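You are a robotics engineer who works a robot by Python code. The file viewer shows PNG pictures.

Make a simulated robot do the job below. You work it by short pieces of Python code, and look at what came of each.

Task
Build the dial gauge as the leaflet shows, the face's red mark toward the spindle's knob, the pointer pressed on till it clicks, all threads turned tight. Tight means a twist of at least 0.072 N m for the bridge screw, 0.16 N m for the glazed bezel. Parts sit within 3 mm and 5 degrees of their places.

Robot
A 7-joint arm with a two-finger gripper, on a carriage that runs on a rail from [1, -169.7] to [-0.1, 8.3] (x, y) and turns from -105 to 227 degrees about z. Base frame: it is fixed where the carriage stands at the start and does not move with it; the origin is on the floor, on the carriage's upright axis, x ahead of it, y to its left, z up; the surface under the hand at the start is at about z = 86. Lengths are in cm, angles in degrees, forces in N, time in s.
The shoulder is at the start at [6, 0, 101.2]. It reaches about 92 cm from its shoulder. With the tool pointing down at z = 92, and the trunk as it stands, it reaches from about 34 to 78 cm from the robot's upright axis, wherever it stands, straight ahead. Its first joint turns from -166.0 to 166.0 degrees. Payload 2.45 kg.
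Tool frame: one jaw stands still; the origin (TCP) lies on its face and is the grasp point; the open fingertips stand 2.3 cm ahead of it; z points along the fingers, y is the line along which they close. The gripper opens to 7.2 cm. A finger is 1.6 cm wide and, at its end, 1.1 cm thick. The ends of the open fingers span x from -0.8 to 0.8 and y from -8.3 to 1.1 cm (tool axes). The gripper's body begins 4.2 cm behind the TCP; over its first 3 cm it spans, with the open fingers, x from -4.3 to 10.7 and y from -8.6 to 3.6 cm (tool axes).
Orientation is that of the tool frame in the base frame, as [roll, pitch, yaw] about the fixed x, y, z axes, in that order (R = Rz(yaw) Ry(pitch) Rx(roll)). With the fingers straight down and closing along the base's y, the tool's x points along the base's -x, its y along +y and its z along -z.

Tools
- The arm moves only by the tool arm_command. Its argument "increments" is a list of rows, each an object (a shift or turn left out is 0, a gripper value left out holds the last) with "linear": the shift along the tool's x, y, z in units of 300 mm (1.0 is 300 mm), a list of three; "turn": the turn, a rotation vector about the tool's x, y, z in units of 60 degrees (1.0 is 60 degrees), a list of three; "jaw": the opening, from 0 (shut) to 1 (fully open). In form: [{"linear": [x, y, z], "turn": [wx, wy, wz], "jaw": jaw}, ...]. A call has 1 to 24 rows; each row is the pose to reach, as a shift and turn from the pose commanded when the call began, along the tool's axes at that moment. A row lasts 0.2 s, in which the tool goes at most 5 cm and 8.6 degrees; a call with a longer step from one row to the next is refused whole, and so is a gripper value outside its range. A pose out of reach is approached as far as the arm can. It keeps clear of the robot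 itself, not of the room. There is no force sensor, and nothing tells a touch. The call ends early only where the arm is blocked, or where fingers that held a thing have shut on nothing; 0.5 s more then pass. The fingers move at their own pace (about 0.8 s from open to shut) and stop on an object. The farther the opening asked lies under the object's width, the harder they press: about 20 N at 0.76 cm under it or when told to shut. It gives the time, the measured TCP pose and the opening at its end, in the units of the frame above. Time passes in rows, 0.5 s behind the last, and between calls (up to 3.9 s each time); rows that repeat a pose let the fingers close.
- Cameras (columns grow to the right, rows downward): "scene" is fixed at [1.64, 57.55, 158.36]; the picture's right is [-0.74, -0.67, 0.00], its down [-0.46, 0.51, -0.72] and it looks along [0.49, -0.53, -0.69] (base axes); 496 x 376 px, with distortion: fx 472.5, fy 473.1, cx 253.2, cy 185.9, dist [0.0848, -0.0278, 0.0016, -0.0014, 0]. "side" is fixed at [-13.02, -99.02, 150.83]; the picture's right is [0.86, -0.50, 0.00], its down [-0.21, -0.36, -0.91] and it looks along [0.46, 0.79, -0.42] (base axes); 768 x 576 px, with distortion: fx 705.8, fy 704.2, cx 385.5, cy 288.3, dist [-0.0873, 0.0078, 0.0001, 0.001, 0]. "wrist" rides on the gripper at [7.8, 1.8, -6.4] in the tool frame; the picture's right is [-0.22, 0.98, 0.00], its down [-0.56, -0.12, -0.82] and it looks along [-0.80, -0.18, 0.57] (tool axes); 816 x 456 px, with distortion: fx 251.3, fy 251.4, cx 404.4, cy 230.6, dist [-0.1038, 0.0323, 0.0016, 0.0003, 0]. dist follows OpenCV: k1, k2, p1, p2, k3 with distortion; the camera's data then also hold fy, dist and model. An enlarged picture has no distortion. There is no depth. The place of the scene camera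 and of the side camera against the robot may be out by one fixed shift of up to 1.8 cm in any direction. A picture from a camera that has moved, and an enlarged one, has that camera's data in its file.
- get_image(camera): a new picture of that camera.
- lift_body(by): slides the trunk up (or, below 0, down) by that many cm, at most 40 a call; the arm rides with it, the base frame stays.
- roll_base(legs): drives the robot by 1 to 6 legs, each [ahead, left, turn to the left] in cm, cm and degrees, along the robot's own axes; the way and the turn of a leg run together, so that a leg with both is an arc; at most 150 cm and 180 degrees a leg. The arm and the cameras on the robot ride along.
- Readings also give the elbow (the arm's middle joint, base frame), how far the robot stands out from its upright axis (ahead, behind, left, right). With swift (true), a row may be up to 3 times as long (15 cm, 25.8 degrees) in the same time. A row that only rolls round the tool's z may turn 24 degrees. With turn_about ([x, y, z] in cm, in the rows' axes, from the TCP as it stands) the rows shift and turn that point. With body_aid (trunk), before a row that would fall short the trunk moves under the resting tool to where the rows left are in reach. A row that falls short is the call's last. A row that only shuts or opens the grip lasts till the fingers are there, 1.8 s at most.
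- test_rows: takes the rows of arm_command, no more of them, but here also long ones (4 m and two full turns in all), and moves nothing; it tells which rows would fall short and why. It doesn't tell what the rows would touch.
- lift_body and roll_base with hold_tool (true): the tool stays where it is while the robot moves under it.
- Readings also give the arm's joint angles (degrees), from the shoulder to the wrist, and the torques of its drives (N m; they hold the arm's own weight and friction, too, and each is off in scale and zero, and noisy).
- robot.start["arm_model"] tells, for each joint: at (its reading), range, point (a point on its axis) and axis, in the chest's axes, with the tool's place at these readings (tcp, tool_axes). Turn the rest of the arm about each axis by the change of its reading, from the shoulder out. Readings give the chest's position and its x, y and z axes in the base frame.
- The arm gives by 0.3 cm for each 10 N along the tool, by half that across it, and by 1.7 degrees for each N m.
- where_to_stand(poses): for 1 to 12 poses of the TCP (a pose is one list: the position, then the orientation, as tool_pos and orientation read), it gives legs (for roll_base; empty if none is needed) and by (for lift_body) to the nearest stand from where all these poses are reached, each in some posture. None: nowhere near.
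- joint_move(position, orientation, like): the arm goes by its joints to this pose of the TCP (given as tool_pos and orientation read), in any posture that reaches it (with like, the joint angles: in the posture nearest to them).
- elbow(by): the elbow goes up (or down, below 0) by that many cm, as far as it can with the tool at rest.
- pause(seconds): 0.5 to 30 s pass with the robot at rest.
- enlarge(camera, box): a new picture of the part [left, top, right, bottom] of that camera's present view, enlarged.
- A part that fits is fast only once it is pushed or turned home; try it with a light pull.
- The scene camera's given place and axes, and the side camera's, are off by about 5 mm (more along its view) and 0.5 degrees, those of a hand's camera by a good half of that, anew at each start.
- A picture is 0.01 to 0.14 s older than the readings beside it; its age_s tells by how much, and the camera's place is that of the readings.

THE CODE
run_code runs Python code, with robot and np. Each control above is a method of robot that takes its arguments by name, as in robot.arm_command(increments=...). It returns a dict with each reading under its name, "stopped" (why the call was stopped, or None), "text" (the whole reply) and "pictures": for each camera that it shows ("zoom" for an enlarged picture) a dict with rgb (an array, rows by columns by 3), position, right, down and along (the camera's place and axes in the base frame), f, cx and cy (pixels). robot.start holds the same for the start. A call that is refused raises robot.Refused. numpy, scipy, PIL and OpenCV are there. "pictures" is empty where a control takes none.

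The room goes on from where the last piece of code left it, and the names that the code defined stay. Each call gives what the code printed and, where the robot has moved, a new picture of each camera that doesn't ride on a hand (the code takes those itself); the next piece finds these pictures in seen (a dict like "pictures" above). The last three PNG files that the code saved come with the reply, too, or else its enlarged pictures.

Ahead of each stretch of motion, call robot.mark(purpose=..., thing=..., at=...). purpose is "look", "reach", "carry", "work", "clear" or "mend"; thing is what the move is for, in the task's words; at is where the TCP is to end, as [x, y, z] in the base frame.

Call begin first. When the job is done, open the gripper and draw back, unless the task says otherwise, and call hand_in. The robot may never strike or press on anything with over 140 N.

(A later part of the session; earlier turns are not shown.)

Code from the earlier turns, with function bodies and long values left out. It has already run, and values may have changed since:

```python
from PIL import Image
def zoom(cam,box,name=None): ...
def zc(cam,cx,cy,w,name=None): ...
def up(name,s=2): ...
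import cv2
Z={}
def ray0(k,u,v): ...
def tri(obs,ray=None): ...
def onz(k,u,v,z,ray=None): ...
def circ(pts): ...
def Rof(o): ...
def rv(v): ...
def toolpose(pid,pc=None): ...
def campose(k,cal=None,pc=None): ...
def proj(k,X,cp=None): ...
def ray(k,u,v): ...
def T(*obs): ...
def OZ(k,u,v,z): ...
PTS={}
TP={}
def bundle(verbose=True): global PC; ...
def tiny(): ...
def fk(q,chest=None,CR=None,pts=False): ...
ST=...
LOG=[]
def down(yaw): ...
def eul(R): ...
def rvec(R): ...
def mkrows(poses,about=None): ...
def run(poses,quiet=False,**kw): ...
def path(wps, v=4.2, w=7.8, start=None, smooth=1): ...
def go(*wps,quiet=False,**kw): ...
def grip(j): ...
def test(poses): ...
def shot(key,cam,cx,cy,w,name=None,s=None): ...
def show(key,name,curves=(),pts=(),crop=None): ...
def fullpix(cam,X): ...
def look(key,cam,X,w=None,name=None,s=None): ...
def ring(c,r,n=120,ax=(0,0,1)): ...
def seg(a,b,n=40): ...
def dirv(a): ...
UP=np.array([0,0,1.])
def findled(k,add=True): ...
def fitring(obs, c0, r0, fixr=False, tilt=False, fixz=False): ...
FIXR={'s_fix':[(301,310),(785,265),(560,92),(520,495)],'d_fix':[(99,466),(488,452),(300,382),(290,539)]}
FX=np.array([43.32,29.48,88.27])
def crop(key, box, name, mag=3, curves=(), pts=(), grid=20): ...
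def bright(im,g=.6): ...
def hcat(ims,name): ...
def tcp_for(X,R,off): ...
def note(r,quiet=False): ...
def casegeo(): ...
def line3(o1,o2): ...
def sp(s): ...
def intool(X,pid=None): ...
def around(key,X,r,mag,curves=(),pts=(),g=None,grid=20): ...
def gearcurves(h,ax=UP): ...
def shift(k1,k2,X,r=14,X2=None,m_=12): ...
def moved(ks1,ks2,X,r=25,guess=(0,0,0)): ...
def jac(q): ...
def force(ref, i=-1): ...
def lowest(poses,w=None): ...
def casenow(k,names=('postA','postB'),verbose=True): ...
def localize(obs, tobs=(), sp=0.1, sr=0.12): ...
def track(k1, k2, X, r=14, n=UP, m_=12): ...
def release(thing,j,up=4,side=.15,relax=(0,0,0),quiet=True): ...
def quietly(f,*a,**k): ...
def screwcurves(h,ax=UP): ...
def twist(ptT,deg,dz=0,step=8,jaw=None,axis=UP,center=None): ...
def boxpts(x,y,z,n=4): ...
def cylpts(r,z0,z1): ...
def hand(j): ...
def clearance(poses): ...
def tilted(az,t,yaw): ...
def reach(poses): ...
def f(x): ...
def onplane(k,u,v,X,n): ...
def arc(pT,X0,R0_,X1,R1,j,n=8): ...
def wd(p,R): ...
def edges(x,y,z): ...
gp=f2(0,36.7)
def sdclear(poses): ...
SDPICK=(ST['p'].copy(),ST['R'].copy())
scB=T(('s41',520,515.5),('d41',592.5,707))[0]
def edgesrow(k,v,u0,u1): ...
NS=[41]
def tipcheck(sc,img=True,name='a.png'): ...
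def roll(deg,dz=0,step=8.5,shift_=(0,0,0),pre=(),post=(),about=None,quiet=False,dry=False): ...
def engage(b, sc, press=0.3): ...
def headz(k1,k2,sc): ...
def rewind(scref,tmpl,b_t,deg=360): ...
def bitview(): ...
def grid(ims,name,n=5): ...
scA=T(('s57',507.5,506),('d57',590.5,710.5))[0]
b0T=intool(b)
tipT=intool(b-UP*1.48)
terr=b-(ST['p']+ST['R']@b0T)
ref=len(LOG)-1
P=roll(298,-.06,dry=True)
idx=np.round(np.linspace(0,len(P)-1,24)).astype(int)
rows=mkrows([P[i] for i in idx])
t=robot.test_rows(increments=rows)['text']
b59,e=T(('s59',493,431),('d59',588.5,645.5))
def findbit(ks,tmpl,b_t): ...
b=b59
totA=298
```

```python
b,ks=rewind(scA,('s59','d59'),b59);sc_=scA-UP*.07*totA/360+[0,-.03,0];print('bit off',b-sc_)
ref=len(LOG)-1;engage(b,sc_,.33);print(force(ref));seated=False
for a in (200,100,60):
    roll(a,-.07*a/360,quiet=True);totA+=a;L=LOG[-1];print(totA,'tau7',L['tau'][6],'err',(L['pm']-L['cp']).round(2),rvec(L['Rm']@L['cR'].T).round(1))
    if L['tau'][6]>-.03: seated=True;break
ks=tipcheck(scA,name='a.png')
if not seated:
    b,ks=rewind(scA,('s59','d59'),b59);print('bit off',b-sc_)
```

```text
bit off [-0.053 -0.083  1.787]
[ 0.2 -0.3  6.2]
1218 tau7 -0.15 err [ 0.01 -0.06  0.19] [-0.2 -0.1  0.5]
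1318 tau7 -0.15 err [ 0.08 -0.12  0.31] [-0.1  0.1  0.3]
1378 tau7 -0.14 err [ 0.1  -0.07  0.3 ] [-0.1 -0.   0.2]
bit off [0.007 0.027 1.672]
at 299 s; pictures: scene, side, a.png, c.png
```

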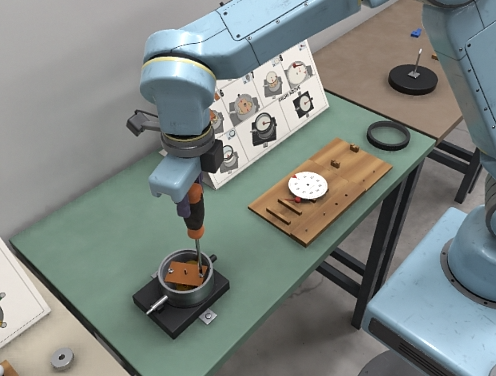

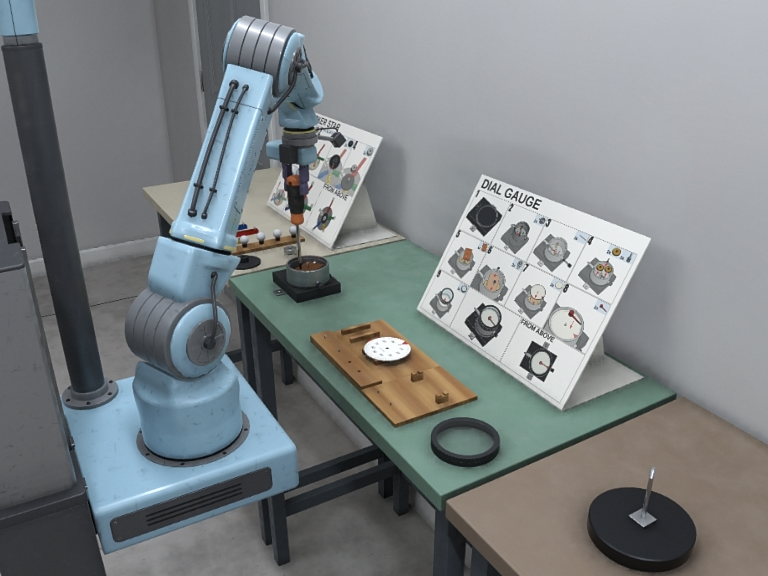

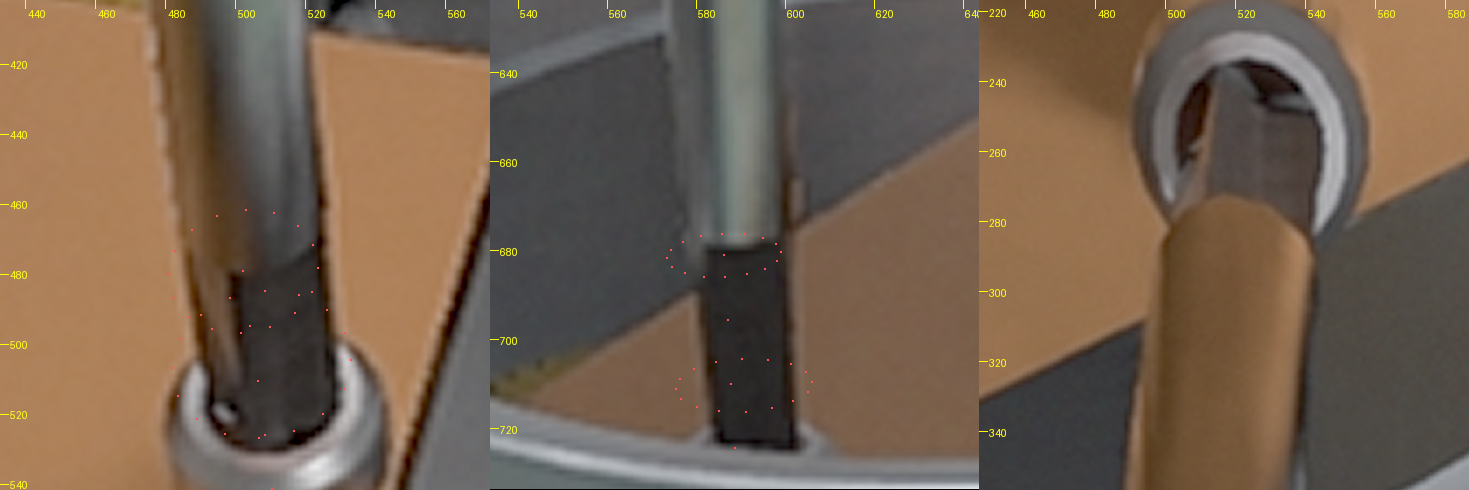

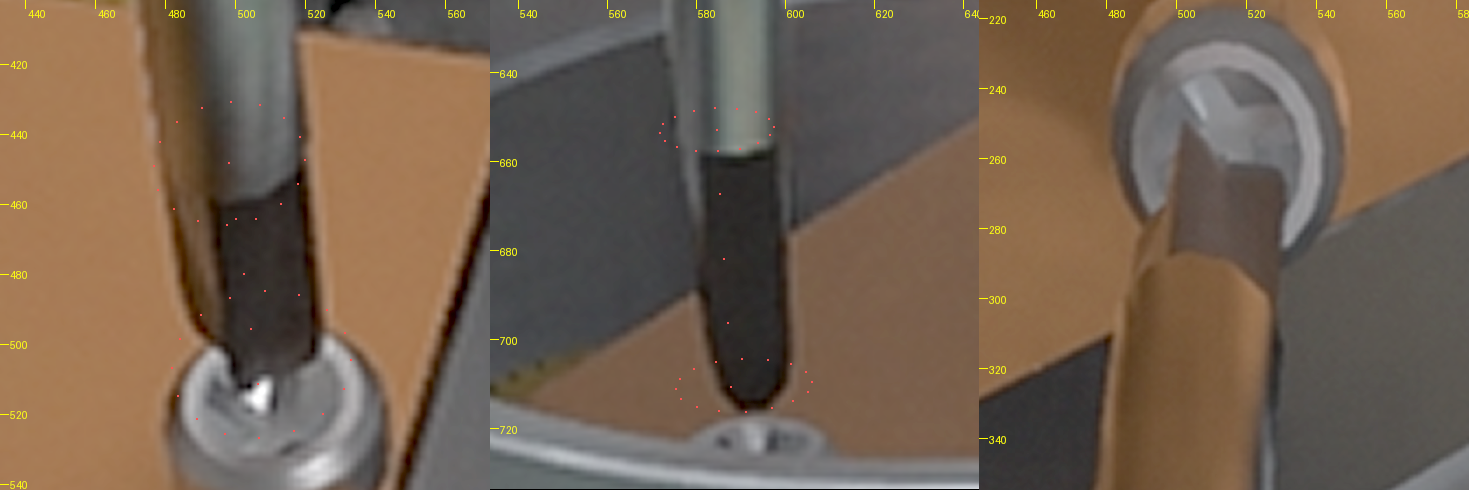

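```python
sc_=scA-UP*.07*totA/360+[0,-.05,0]
ref=len(LOG)-1;engage(b,sc_,.42);print(force(ref));t0=totA
for a in [93]+[17]*15:
    roll(a,-.07*a/360,quiet=True);totA+=a;L=LOG[-1];print(totA,'tau7',L['tau'][6],'err',(L['pm']-L['cp']).round(2),rvec(L['Rm']@L['cR'].T).round(1))
    if L['tau'][6]>.04: break
look('sA2','scene',FX+UP*2.5,82,'b.png');print(eul(ST['R']),ST['q'])
```

```text
[-0.4 -1.5  9.3]
1471 tau7 0.2 err [ 0.15 -0.04  0.31] [-0.2 -0.1  0.7]
[180.   0. -71.] [-38.2  24.2  14.2  93.5 -27.5  74.5 -76.2]
at 303 s; pictures: scene, side, b.png
```

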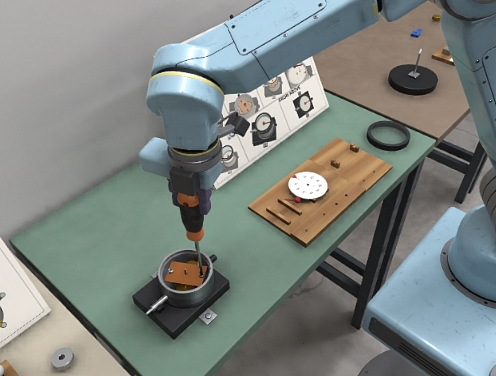

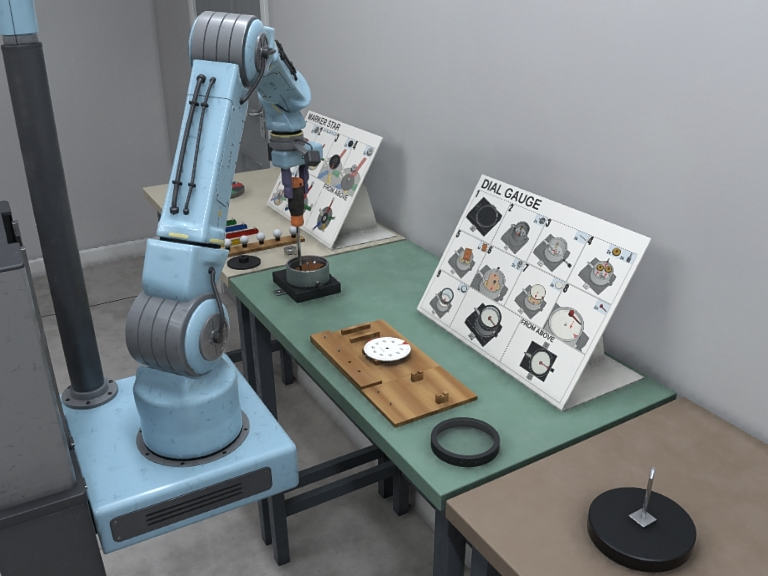

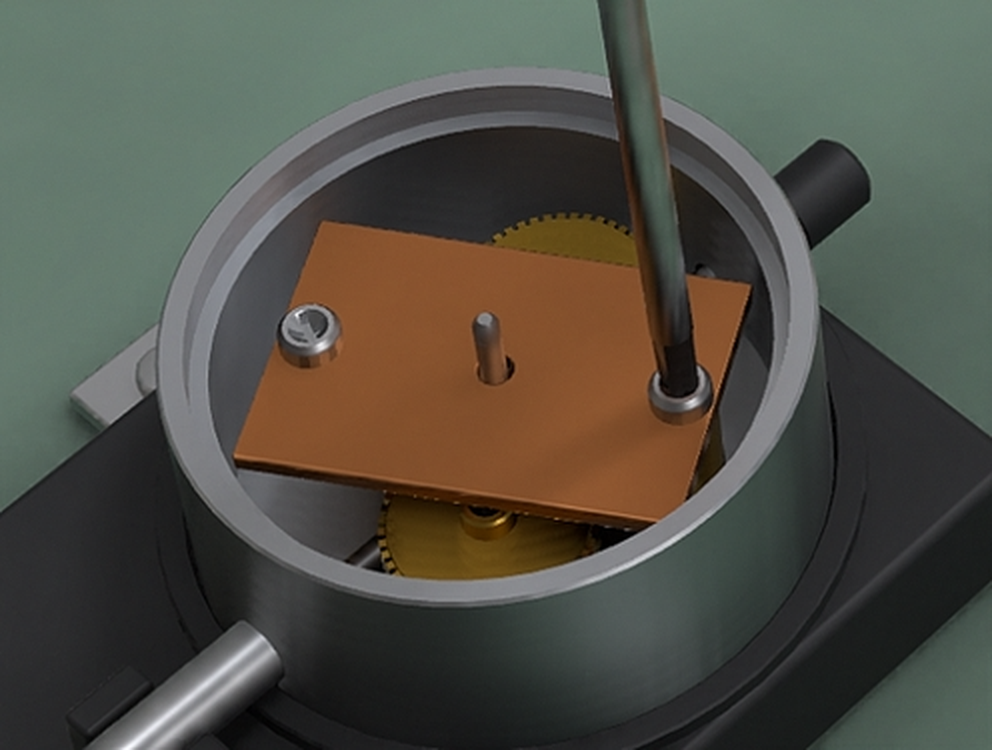

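```python
look('dA2','side',FX+UP*3,128);X=scB-UP*.5
ims=[around(k,X,26,7,g=.7,grid=10) for k in ('dA','d57','dA2')]+[around(k,X,40,4.55,g=.7,grid=10) for k in ('sA','s57','sA2')]
grid(ims,'a.png',3)
hcat([around(k,toolpose(Z[k]['pid'])[0]+toolpose(Z[k]['pid'])[1]@np.array([-.15,-1.7,19.05]),45,4,g=.45,grid=0) for k in ('w53','w54','w55')],'b.png')
```

```text
at 303 s; pictures: a.png, b.png
```

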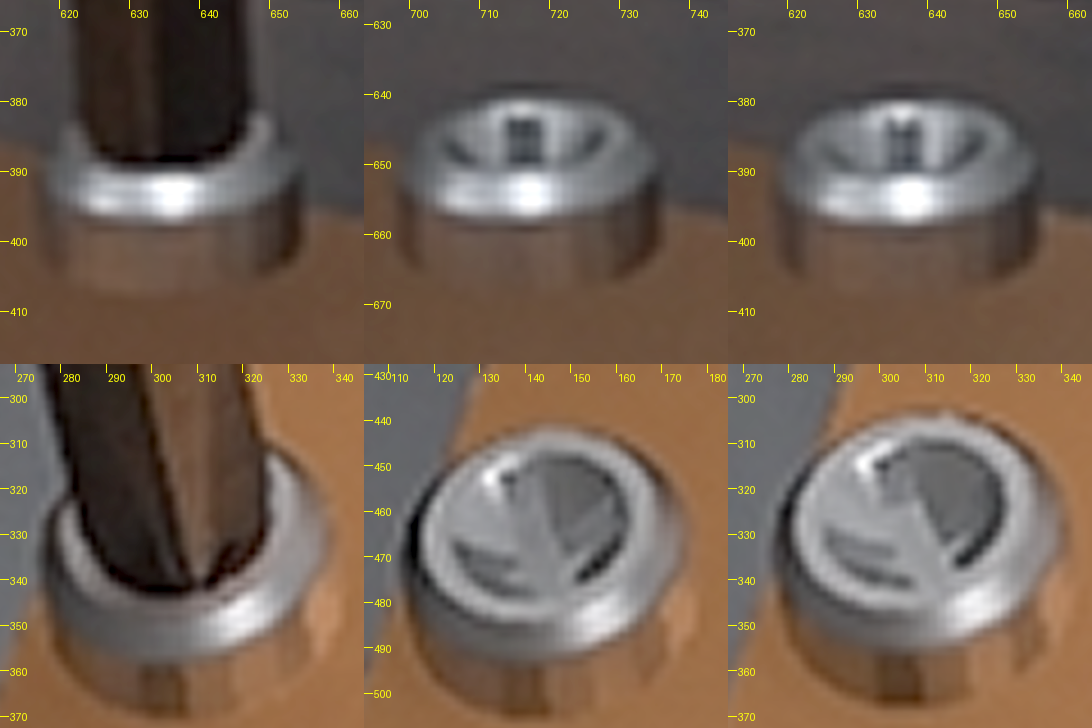

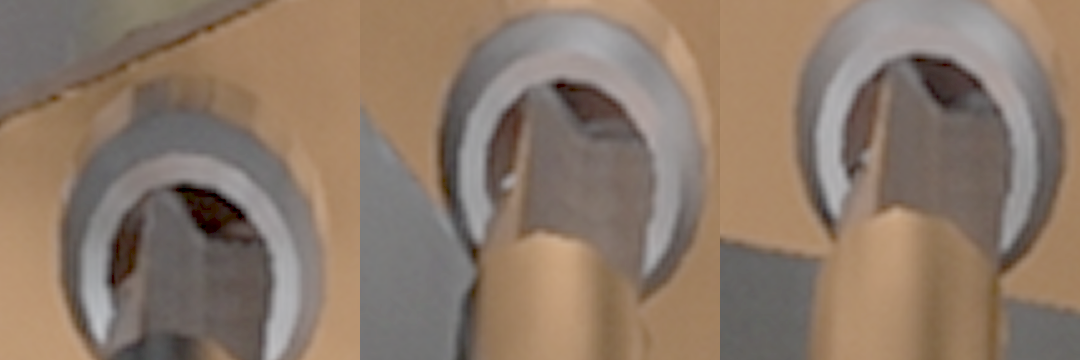

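```python
keys=['s56','sA']+['s%d'%i for i in range(57,NS[0]+1) if 's%d'%i in Z]+['sA2']
ims=[]
for k in keys:
    d,mx=shift('sA2',k,OZ('sA2',308,350,91.3),14)
    Xk=OZ('sA2',308+d[0],335+d[1],91.3);z=Z[k];u,v=(proj(k,Xk)+.5)/z['s']-.5;sc=z['f']/Z['sA2']['f']/7
    im=cv2.warpAffine(z['rgb'],np.array([[sc,0,u-sc*133],[0,sc,v-sc*133]]),(266,266),flags=cv2.INTER_CUBIC|cv2.WARP_INVERSE_MAP)
    pr=im[215:235,:,0].mean(0);g=np.gradient(cv2.GaussianBlur(pr[None],(0,0),2)[0]);a=80+g[80:125].argmin();b=115+g[115:160].argmax();print(k,round(mx,2),a,b,round(np.degrees(((a+b)/2-133)/112),1))
    ims.append(bright(Image.fromarray(im),.7))
grid(ims,'a.png',6)
```

```text
s56 0.59 98 135 -8.4
sA 0.59 100 136 -7.7
s57 0.98 101 134 -7.9
s58 0.98 100 134 -8.2
s59 0.97 101 134 -7.9
s60 0.98 102 135 -7.4
s61 0.98 103 136 -6.9
s62 0.98 102 136 -7.2
s63 0.97 124 134 -2.0
s64 0.97 93 136 -9.5
s65 0.97 91 136 -10.0
sA2 1.0 101 137 -7.2
at 303 s; pictures: a.png
```

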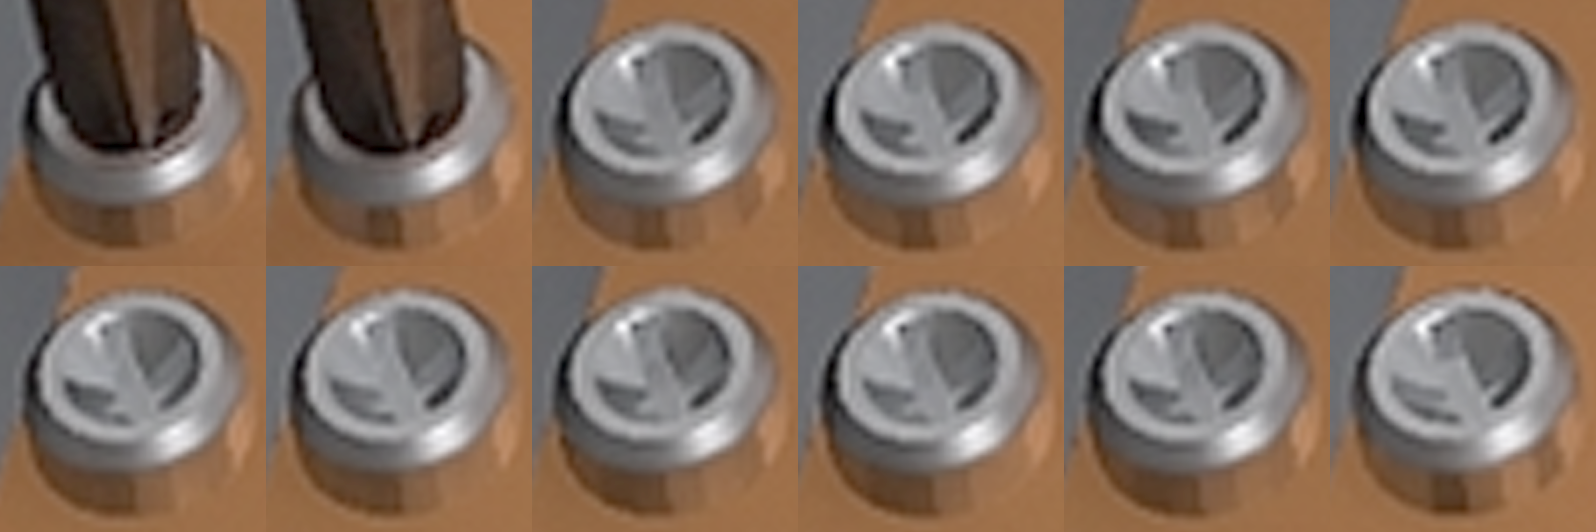

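```python
pS,RS=SDPICK;RS2=RS@rv([0,-.5,0]);print('tip z on the bench',(pS+RS2@tipT),(pS+RS@[-.27,-1.7,19.2]))
robot.mark(purpose='carry',thing='screwdriver',at=pS.tolist())
p=ST['p'].copy();R=ST['R'].copy();X0=p+R@tipT+UP*3.2
p1=pS+[1.3,.8,3.2];Rm=rv(rvec(down(182)@RS.T)*.25)@RS;Xm=p1+RS@tipT+[1,2.5,5]
pp=path([(p+UP*1,None,None,.6),(p+UP*3.2,None,None,2)]+arc(tipT,X0,R,Xm,Rm,None,6)+arc(tipT,Xm,Rm,p1+RS2@tipT,RS2,None,2)+[(pS+[.3,.5,2.6],None,None,2),(pS+UP*.8,None,None,1.2),(pS+UP*.0,None,None,.3)],w=6.5)
print(min(round(float(wd(a,b)),1) for a,b,c in pp),max(np.linalg.norm(pp[i+1][0]-pp[i][0]) for i in range(len(pp)-1)));clearance([(a,b,3.2) for a,b,c in pp])
if reach(pp):
    run(pp);print(force(64));look('s66','scene',gp+[4,0,1],130,'a.png')
```

```text
tip z on the bench [53.793 19.436 86.585] [53.864 19.547 86.526]
31.8 3.8046576373090937
clearance {('fing', 'fixture'): 2.21, ('box', 'table'): 0.76, ('flange', 'table'): 2.47, ('body', 'table'): -0.06, ('fing', 'table'): 0.98}
27 every row is in reach
[116] t=305.9 pos [ 37.63  25.1  107.3 ] err [ 0.18 -0.05  0.03] rot err [-0.3  0.1  0.1] w 3.22 stop None
    q [-58.6  19.9   6.9 118.8 -86.1  61.9 -59.8] tau [ -1.02 -14.18   1.51  -7.4   -0.68   0.55  -0.08] chest z 104.27
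[117] t=308.6 pos [34.75 17.05 88.01] err [-0.03 -0.19  0.04] rot err [-0.1  0.1 -0. ] w 3.22 stop None
    q [ -75.2   61.1   -7.3  141.6 -146.8  107.1  -10.9] tau [ -1.25 -16.73  -0.2    1.12   0.3    1.02   0.01] chest z 104.25
[ 2.2 -1.   0.9]
at 309 s; pictures: scene, side, a.png
```

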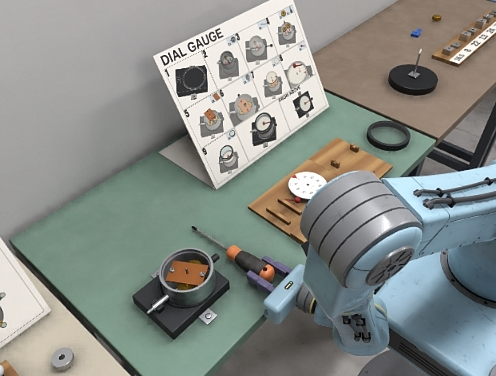

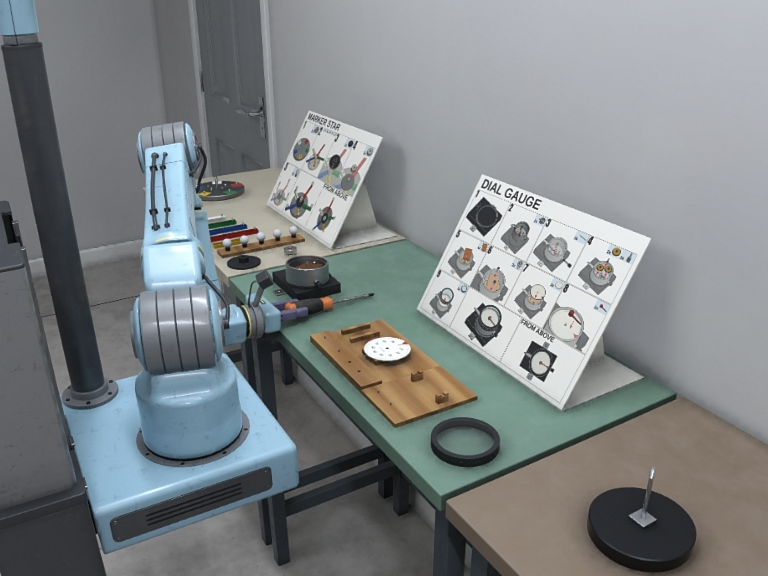

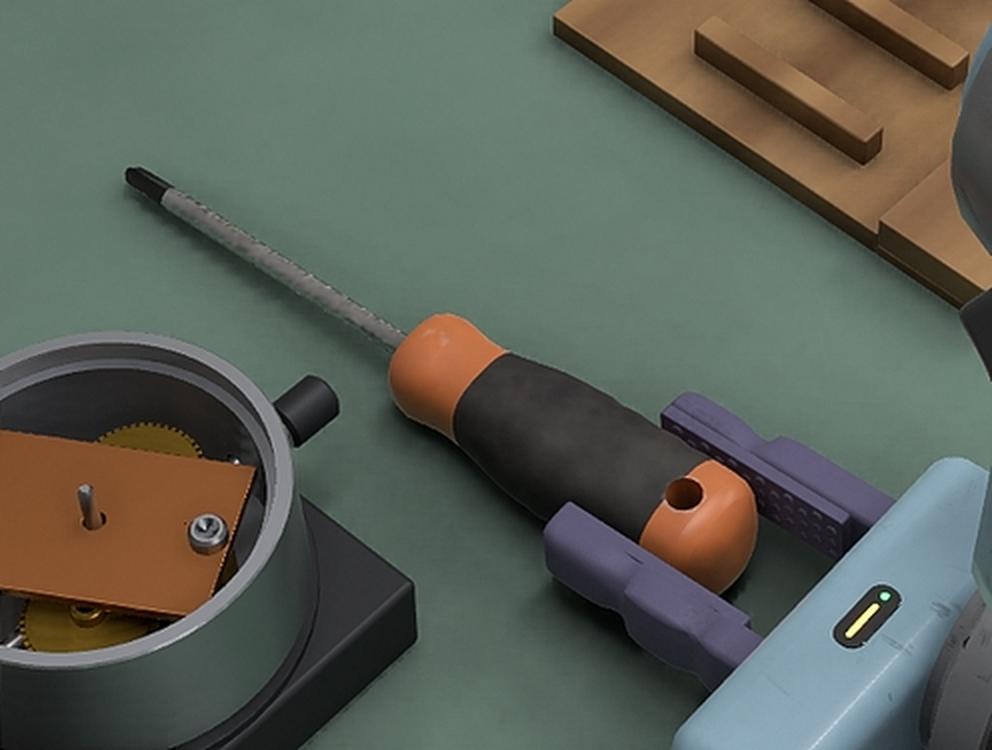

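```python
look('s67','scene',FX+UP*1.5+[0,1,0],110,'a.png');look('d67','side',FX+UP*3,128)
hcat([bright(crop(k,(350,310,810,660),None,1.6,grid=50),.7) for k in ('dA2','d67')],'b.png')
```

```text
at 309 s; pictures: a.png, b.png
```

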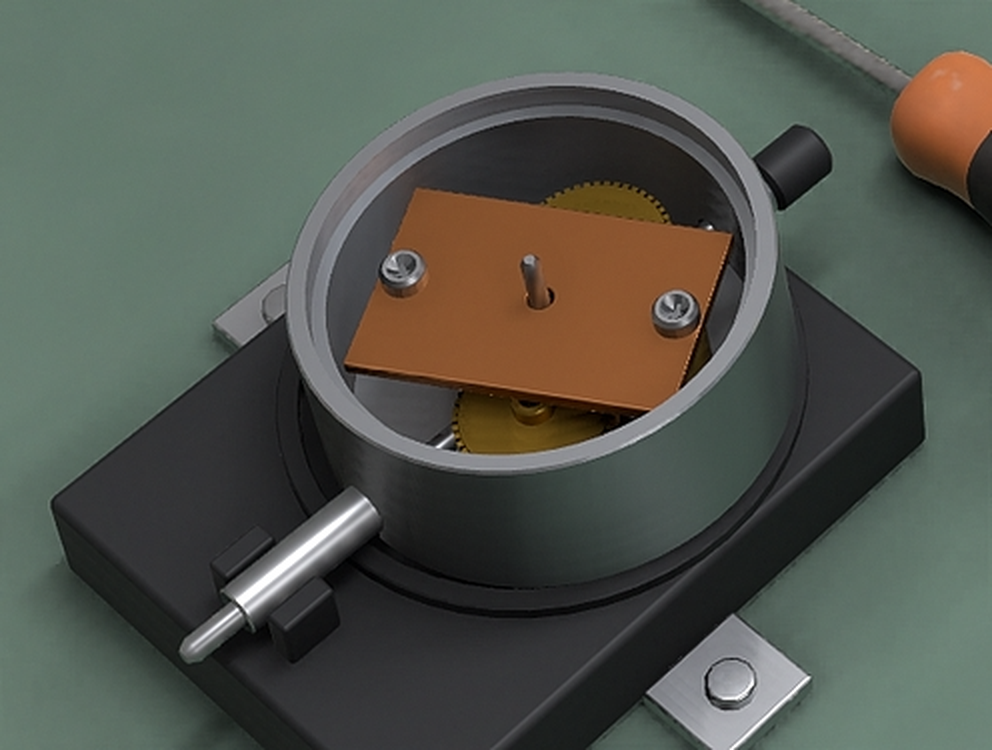

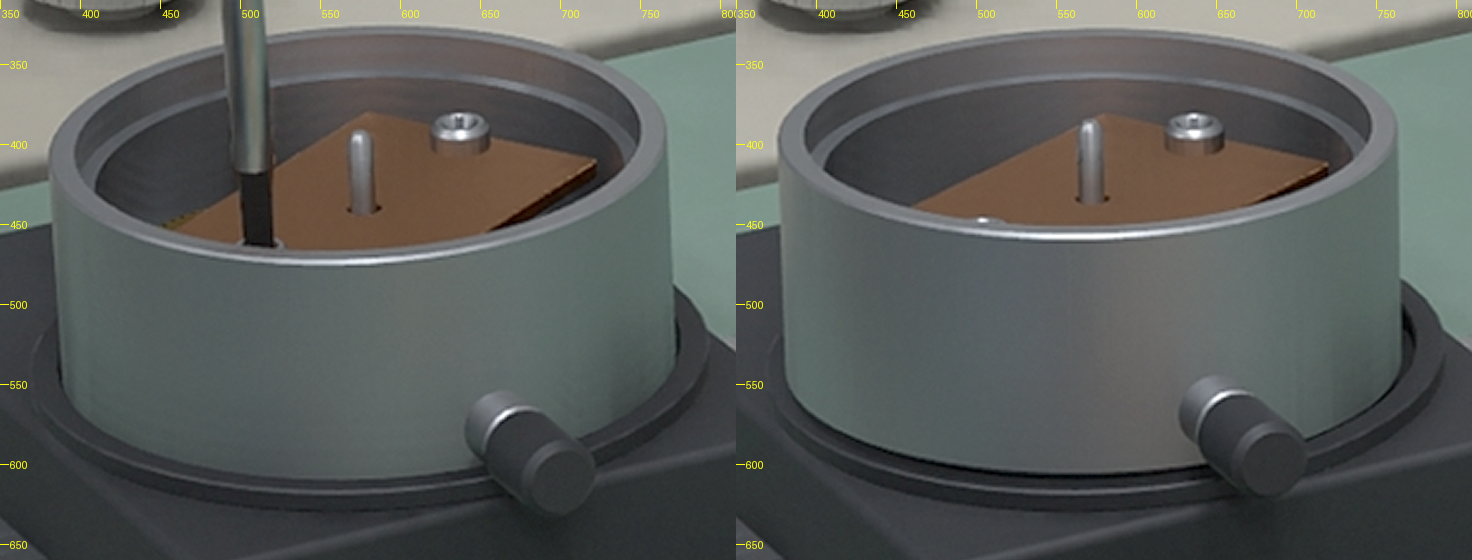

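```python
x=fitring({'s67':[(285,290),(778,250),(560,71),(510,474),(340,408),(700,411)],'d67':[(376,402),(763,392),(575,326.5),(560,459.5)]},FX+UP*3.9,4.585,fixr=True,tilt=True)
n=np.array([x[4],x[5],1]);n/=np.linalg.norm(n);FXR=fitring(FIXR,[43.2,29.2,88.8],4.63)[:3];cb=x[:3]-n*3.68;print(cb,cb-FXR)
print('pinion',T(('s67',529,259),('d67',570.5,385.5)),'B',T(('s67',401,266),('d67',636,385)),'A',T(('s67',676,305),('d67',504,450)),'tip',OZ('s67',185,657,89.2))
cs=[ring(x[:3],4.585),ring(cb,4.585),ring(FXR,4.65)]
crop('s67',(200,40,900,700),'a.png',1.2,cs,grid=50)
```

```text
ring [43.133 29.408 92.362  4.584  0.017  0.028] rms 0.047
ring [43.299 29.505 88.667  4.657 -0.    -0.   ] rms 0.013
[43.07  29.304 88.684] [-0.229 -0.201  0.017]
pinion (array([43.201, 29.473, 92.494]), [0.001, 0.001]) B (array([45.478, 30.79 , 91.548]), [0.015, 0.015]) A (array([40.801, 28.064, 91.854]), [0.013, 0.013]) tip [43.291 38.149 89.2  ]
at 309 s; pictures: a.png
```

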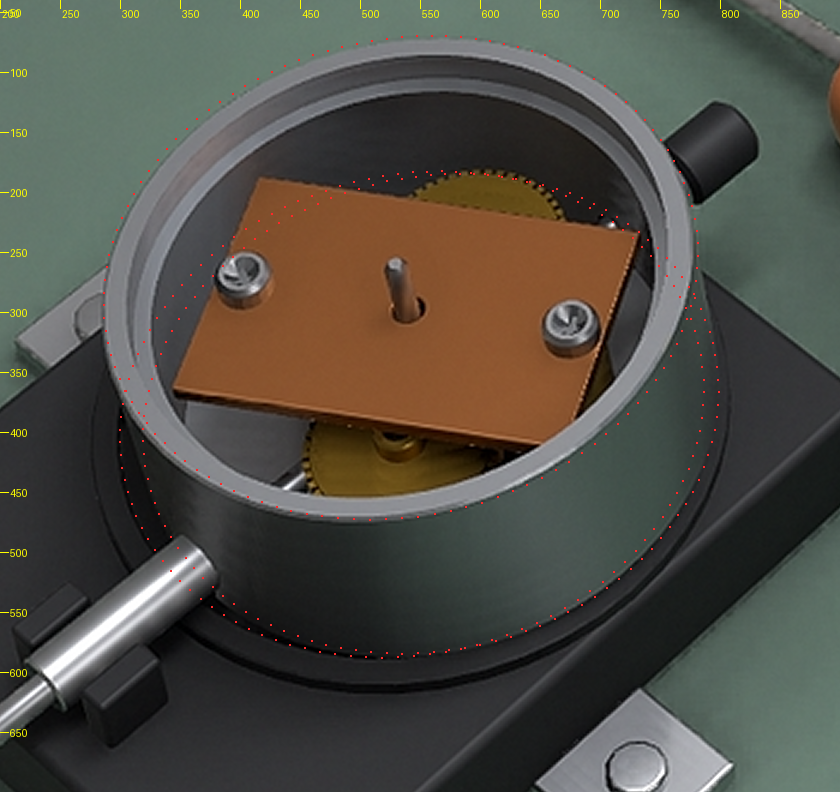

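```python
p=ST['p'].copy();R=ST['R'].copy()
rows=[(p,R,4.4),(p,R,4.4)]+path([(p+R@[.3,.45,0],None,4.4,.5),(p+R@[3,.5,0],None,4.4,1.5)],start=(p,R,4.4))
Rp=tilted(210,65,210);cT=np.array([.8,0,2.3]);W0=np.r_[FXR[:2],90.5]-dirv(30)*4.585
pp=path([(tcp_for(W0-dirv(30)*2+UP*1.5,Rp,cT),Rp,0),(tcp_for(W0-dirv(30)*.6,Rp,cT),Rp,0,1)],start=rows[-1])
pp=[(a,b,4.4 if i<1 else 0) for i,(a,b,c) in enumerate(pp)]
print(Rp[:,2],Rp[:,0],min(round(float(wd(a,b)),1) for a,b,c in rows+pp),sdclear(pp));clearance([(a,b,c+.01) for a,b,c in pp])
if reach(rows+pp) and sdclear(pp)>.3:
    robot.mark(purpose='clear',thing='screwdriver',at=rows[-1][0].tolist());run(rows,quiet=True)
    robot.mark(purpose='mend',thing='case',at=tcp_for(W0,Rp,cT).tolist());run(pp)
    look('s68','scene',W0+[-1,-1,1],120,'a.png');look('d68','side',W0,128);l1=findled('s68',False);l2=findled('d68',False)
    if l1 is not None and l2 is not None:
        localize([],[('s68',TP['led'],*l1),('d68',TP['led'],*l2)]);pc,Rc=toolpose(ST['pid']);print('s',(pc+Rc@cT-W0)@dirv(30),pc+Rc@cT)
```

```text
[ 0.785  0.453 -0.423] [0.366 0.211 0.906] 30.0 1.03
clearance {('fing', 'fixture'): 0.35, ('box', 'table'): 1.39, ('fing', 'case'): 0.58}
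14 would fall short: row 10, 11, 12, 13, 14 (row 10: joint 4, 5 at its end (1 is at the shoulder); short by 0.9 cm and 4.0 degrees; another posture of the arm reaches the last pose; with body_aid the robot looks for a place from which the rows are in reach)
at 309 s; pictures: scene, side
```

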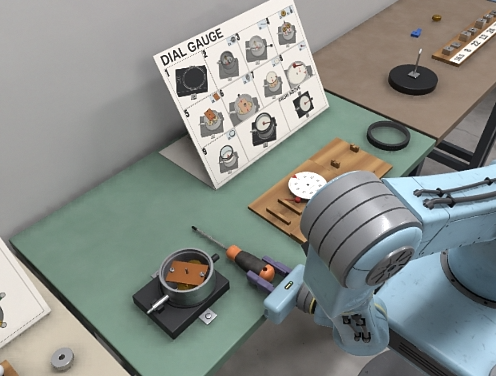

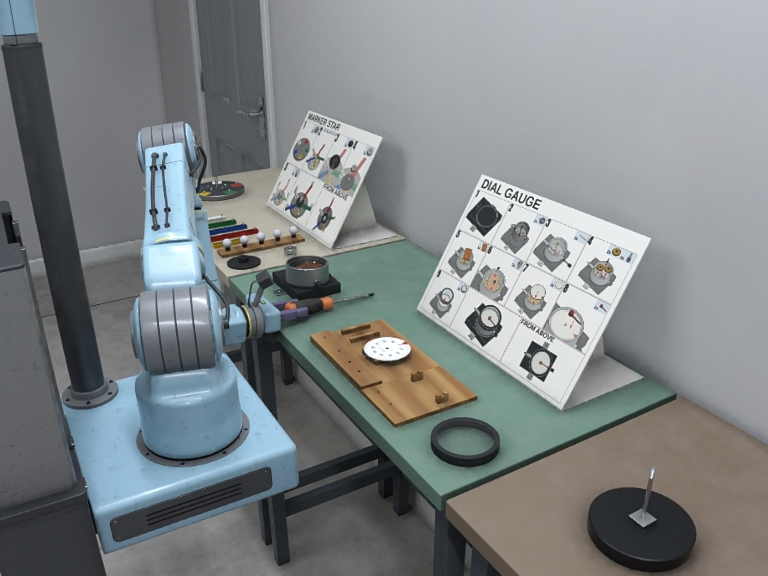

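```python
Rp=tilted(190,65,190);cT=np.array([.8,-.9,2.3])
pp=path([(tcp_for(W0-dirv(30)*2+UP*1.5,Rp,cT),Rp,0),(tcp_for(W0-dirv(30)*.6,Rp,cT),Rp,0,1)],start=rows[-1])
pp=[(a,b,4.4 if i<1 else 0) for i,(a,b,c) in enumerate(pp)]
print(min(round(float(wd(a,b)),1) for a,b,c in rows+pp),sdclear(pp),len(pp));clearance([(a,b,max(.01,4.4-1.5*i)) for i,(a,b,c) in enumerate(pp)])
if reach(rows+pp) and sdclear(pp)>.3:
    robot.mark(purpose='clear',thing='screwdriver',at=rows[-1][0].tolist());run(rows[:-1]+[(rows[-1][0],rows[-1][1],0)],quiet=True)
    robot.mark(purpose='mend',thing='case',at=tcp_for(W0,Rp,cT).tolist());run([(a,b,0) for a,b,c in pp])
    look('s68','scene',W0+[-1,-1,1],120,'a.png');look('d68','side',W0,128);l1=findled('s68',False);l2=findled('d68',False)
    if l1 is not None and l2 is not None:
        localize([],[('s68',TP['led'],*l1),('d68',TP['led'],*l2)]);pc,Rc=toolpose(ST['pid']);print('s',(pc+Rc@cT-W0)@dirv(30),pc+Rc@cT)
```

```text
30.8 1.0 6
clearance {('fing', 'fixture'): 0.35, ('box', 'table'): 1.67, ('fing', 'case'): 0.52}
12 every row is in reach
[119] t=312.3 pos [36.67 25.45 90.83] err [ 0.09 -0.16  0.08] rot err [-0.1  0.1  0.1] w 0.03 stop None
    q [ -65.8   44.     0.6  134.6 -144.6   76.   -23. ] tau [ -0.73 -17.05   1.02  -1.73  -0.16   1.18   0.02] chest z 104.25
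led s68 [712.121 461.203] pred [712.487 454.045]
at 312 s; pictures: scene, side, a.png
```

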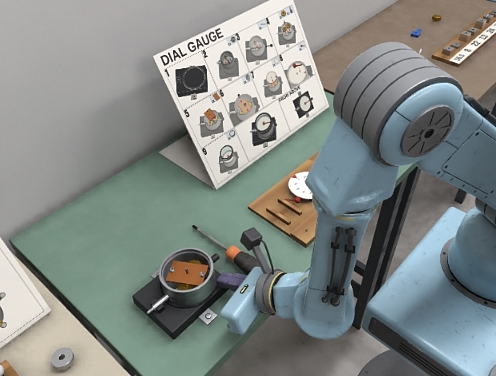

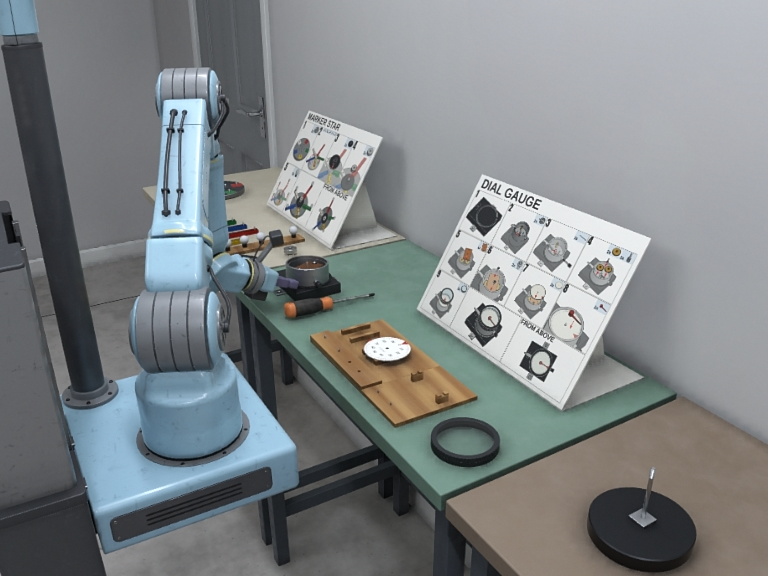

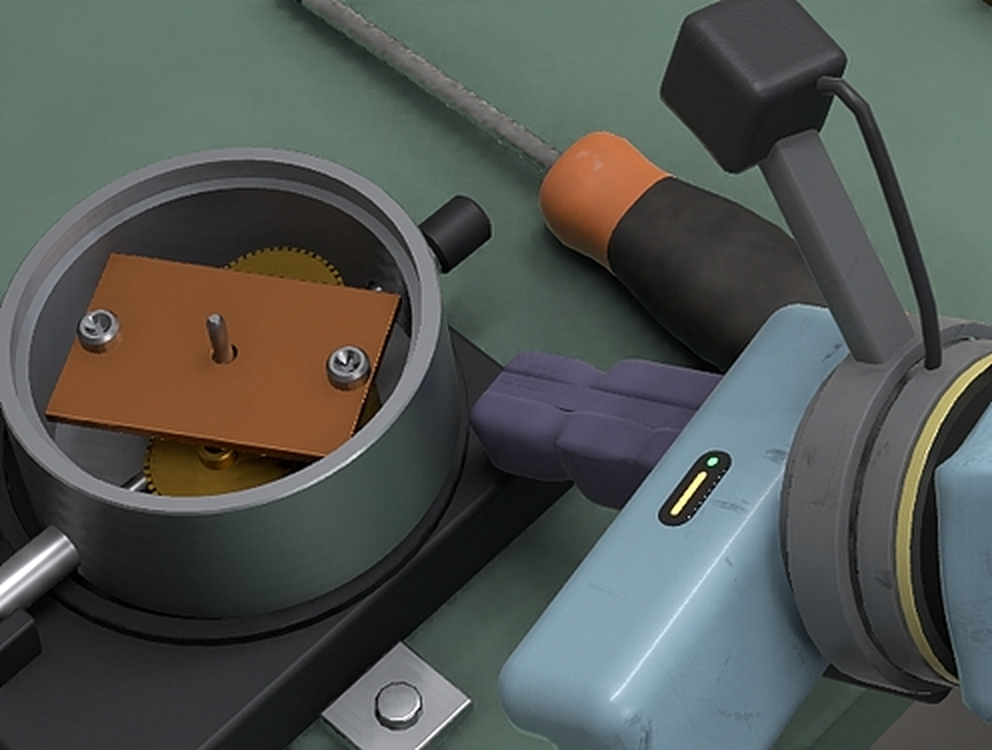

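```python
ref=len(LOG)-1
go((ST['p']+dirv(30)*.68,None,None,.15));print(force(ref))
look('s69','scene',FX+UP*2.5,82,'a.png');look('d69','side',FX+UP*3,128)
hcat([bright(crop(k,(350,310,810,660),None,1.3,grid=50),.7) for k in ('dA2','d69')],'b.png')
```

```text
[120] t=313.7 pos [37.13 25.82 90.81] err [-0.04 -0.13  0.06] rot err [-0.1  0.1  0.2] w 0.03 stop None
    q [ -65.4   44.2    0.4  133.5 -144.6   75.3  -23.4] tau [ -0.66 -17.7    1.21  -2.35  -0.16   1.02  -0.06] chest z 104.25
[-0.6 -0.8  0.1]
at 314 s; pictures: scene, side, a.png, b.png
```

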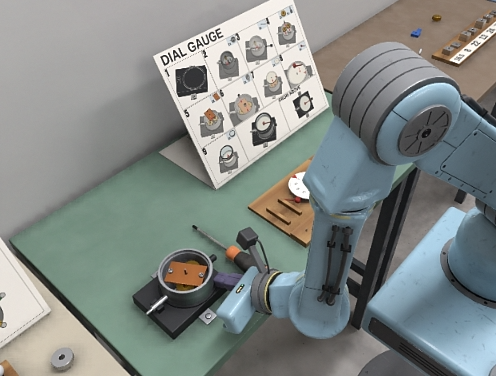

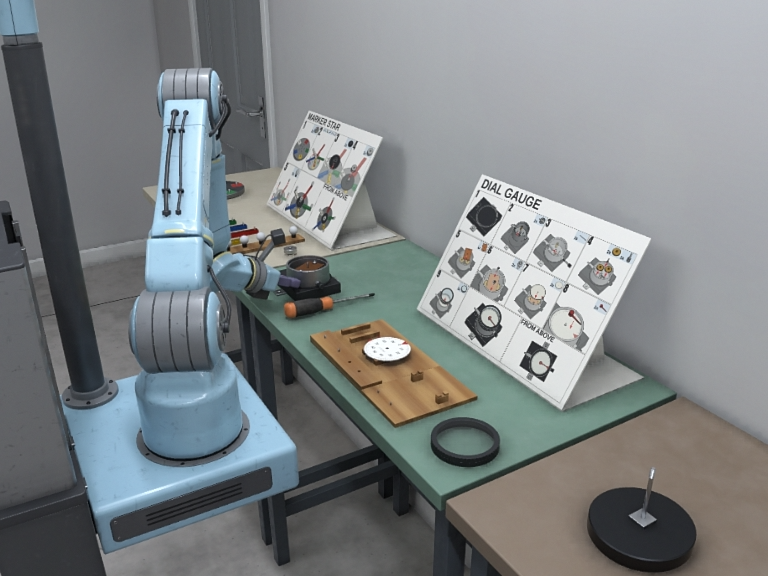

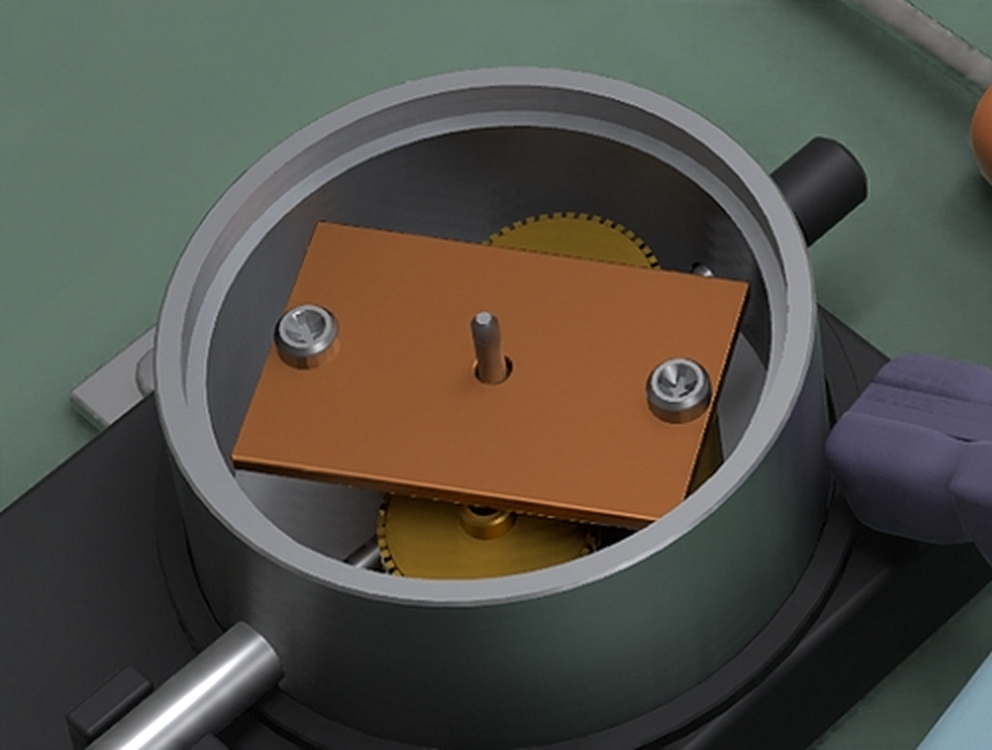

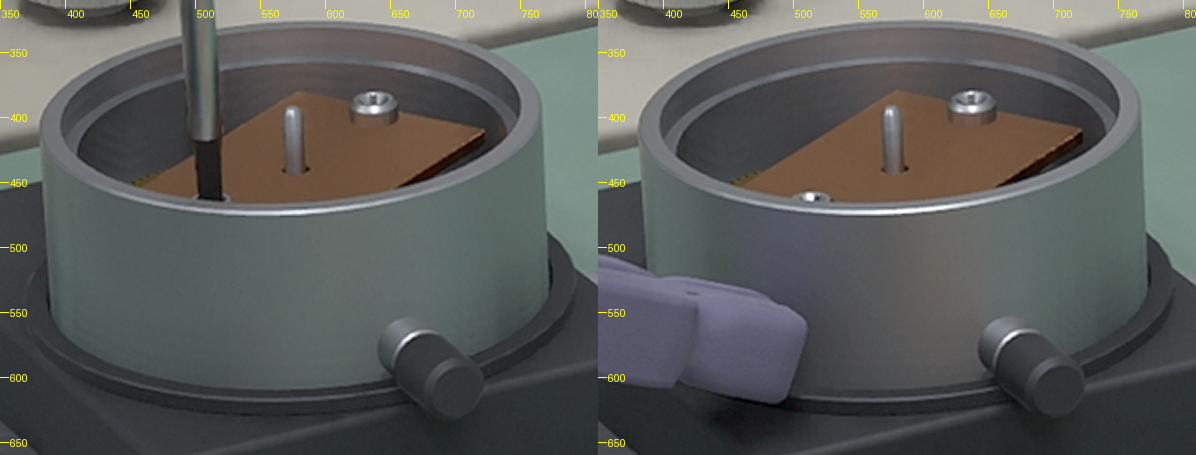

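```python
xf=fitring({'d_face':[(344,462),(761,462),(552,359),(552,566)],'s22':[(453,655),(690,505),(925,670)],'w22':[(589,0),(700,222),(1000,338)]},[43,-4.55,88.03],4.14);fc=xf[:3];RF=xf[3]
print(PTS['facec'],np.degrees(np.arctan2(*(PTS['redtip']-PTS['facec'])[1::-1])))
Rf=down(120);fT=np.array([.8+np.sqrt(RF**2-3.6**2),-3.6,2.08]);pgF=tcp_for(fc,Rf,fT);pre=pgF+Rf@[-.4,0,-.8]
p=ST['p'].copy()
pp=path([(p-dirv(30)*.8+UP*.3,None,0,.8),(p-dirv(30)*.8+UP*4+[1,-1,0],tilted(190,50,185),0,3),(pre+UP*4+[0,5,0],Rf,7.2),(pre,None,None,1.5)])
pp=[(a,b,7.2 if i>6 else 0) for i,(a,b,c) in enumerate(pp)]
print(min(round(float(wd(a,b)),1) for a,b,c in pp),sdclear([(a,b,c+.01) for a,b,c in pp]));clearance(pp)
if reach(pp):
    robot.mark(purpose='reach',thing='face',at=pgF.tolist());run(pp)
    look('s70','scene',fc+UP*2,110,'a.png');look('d70','side',fc+UP*3+[-1,0,0],128);shot('w70','wrist',330,150,280,'c.png');led=findled('d70',False)
    crop('d70',(300,400,900,750),'b.png',1.8,[ring(fc,RF),ring(fc-UP*.2,RF)],grid=50)
```

```text
ring [42.997 -4.558 87.999  4.137  0.    -0.   ] rms 0.015
[43.003 -4.54  88.02 ] -0.6448527449635935
33.1 3.29
clearance {('fing', 'case'): 0.03, ('fing', 'fixture'): 0.5, ('fing', 'tray88.4'): 0.18}
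19 every row is in reach
[121] t=317.9 pos [38.28 -3.7  90.92] err [ 0.02 -0.15  0.04] rot err [0.  0.1 0.1] w 7.19 stop None
    q [  8.   26.8  22.8 139.8 -39.1  21.  -80.4] tau [ -1.22 -12.9    2.89  -3.34  -0.12   0.07  -0.12] chest z 104.25
led d70 [536.287 181.813] pred [538.035 179.615]
at 318 s; pictures: scene, side, a.png, c.png, b.png
```

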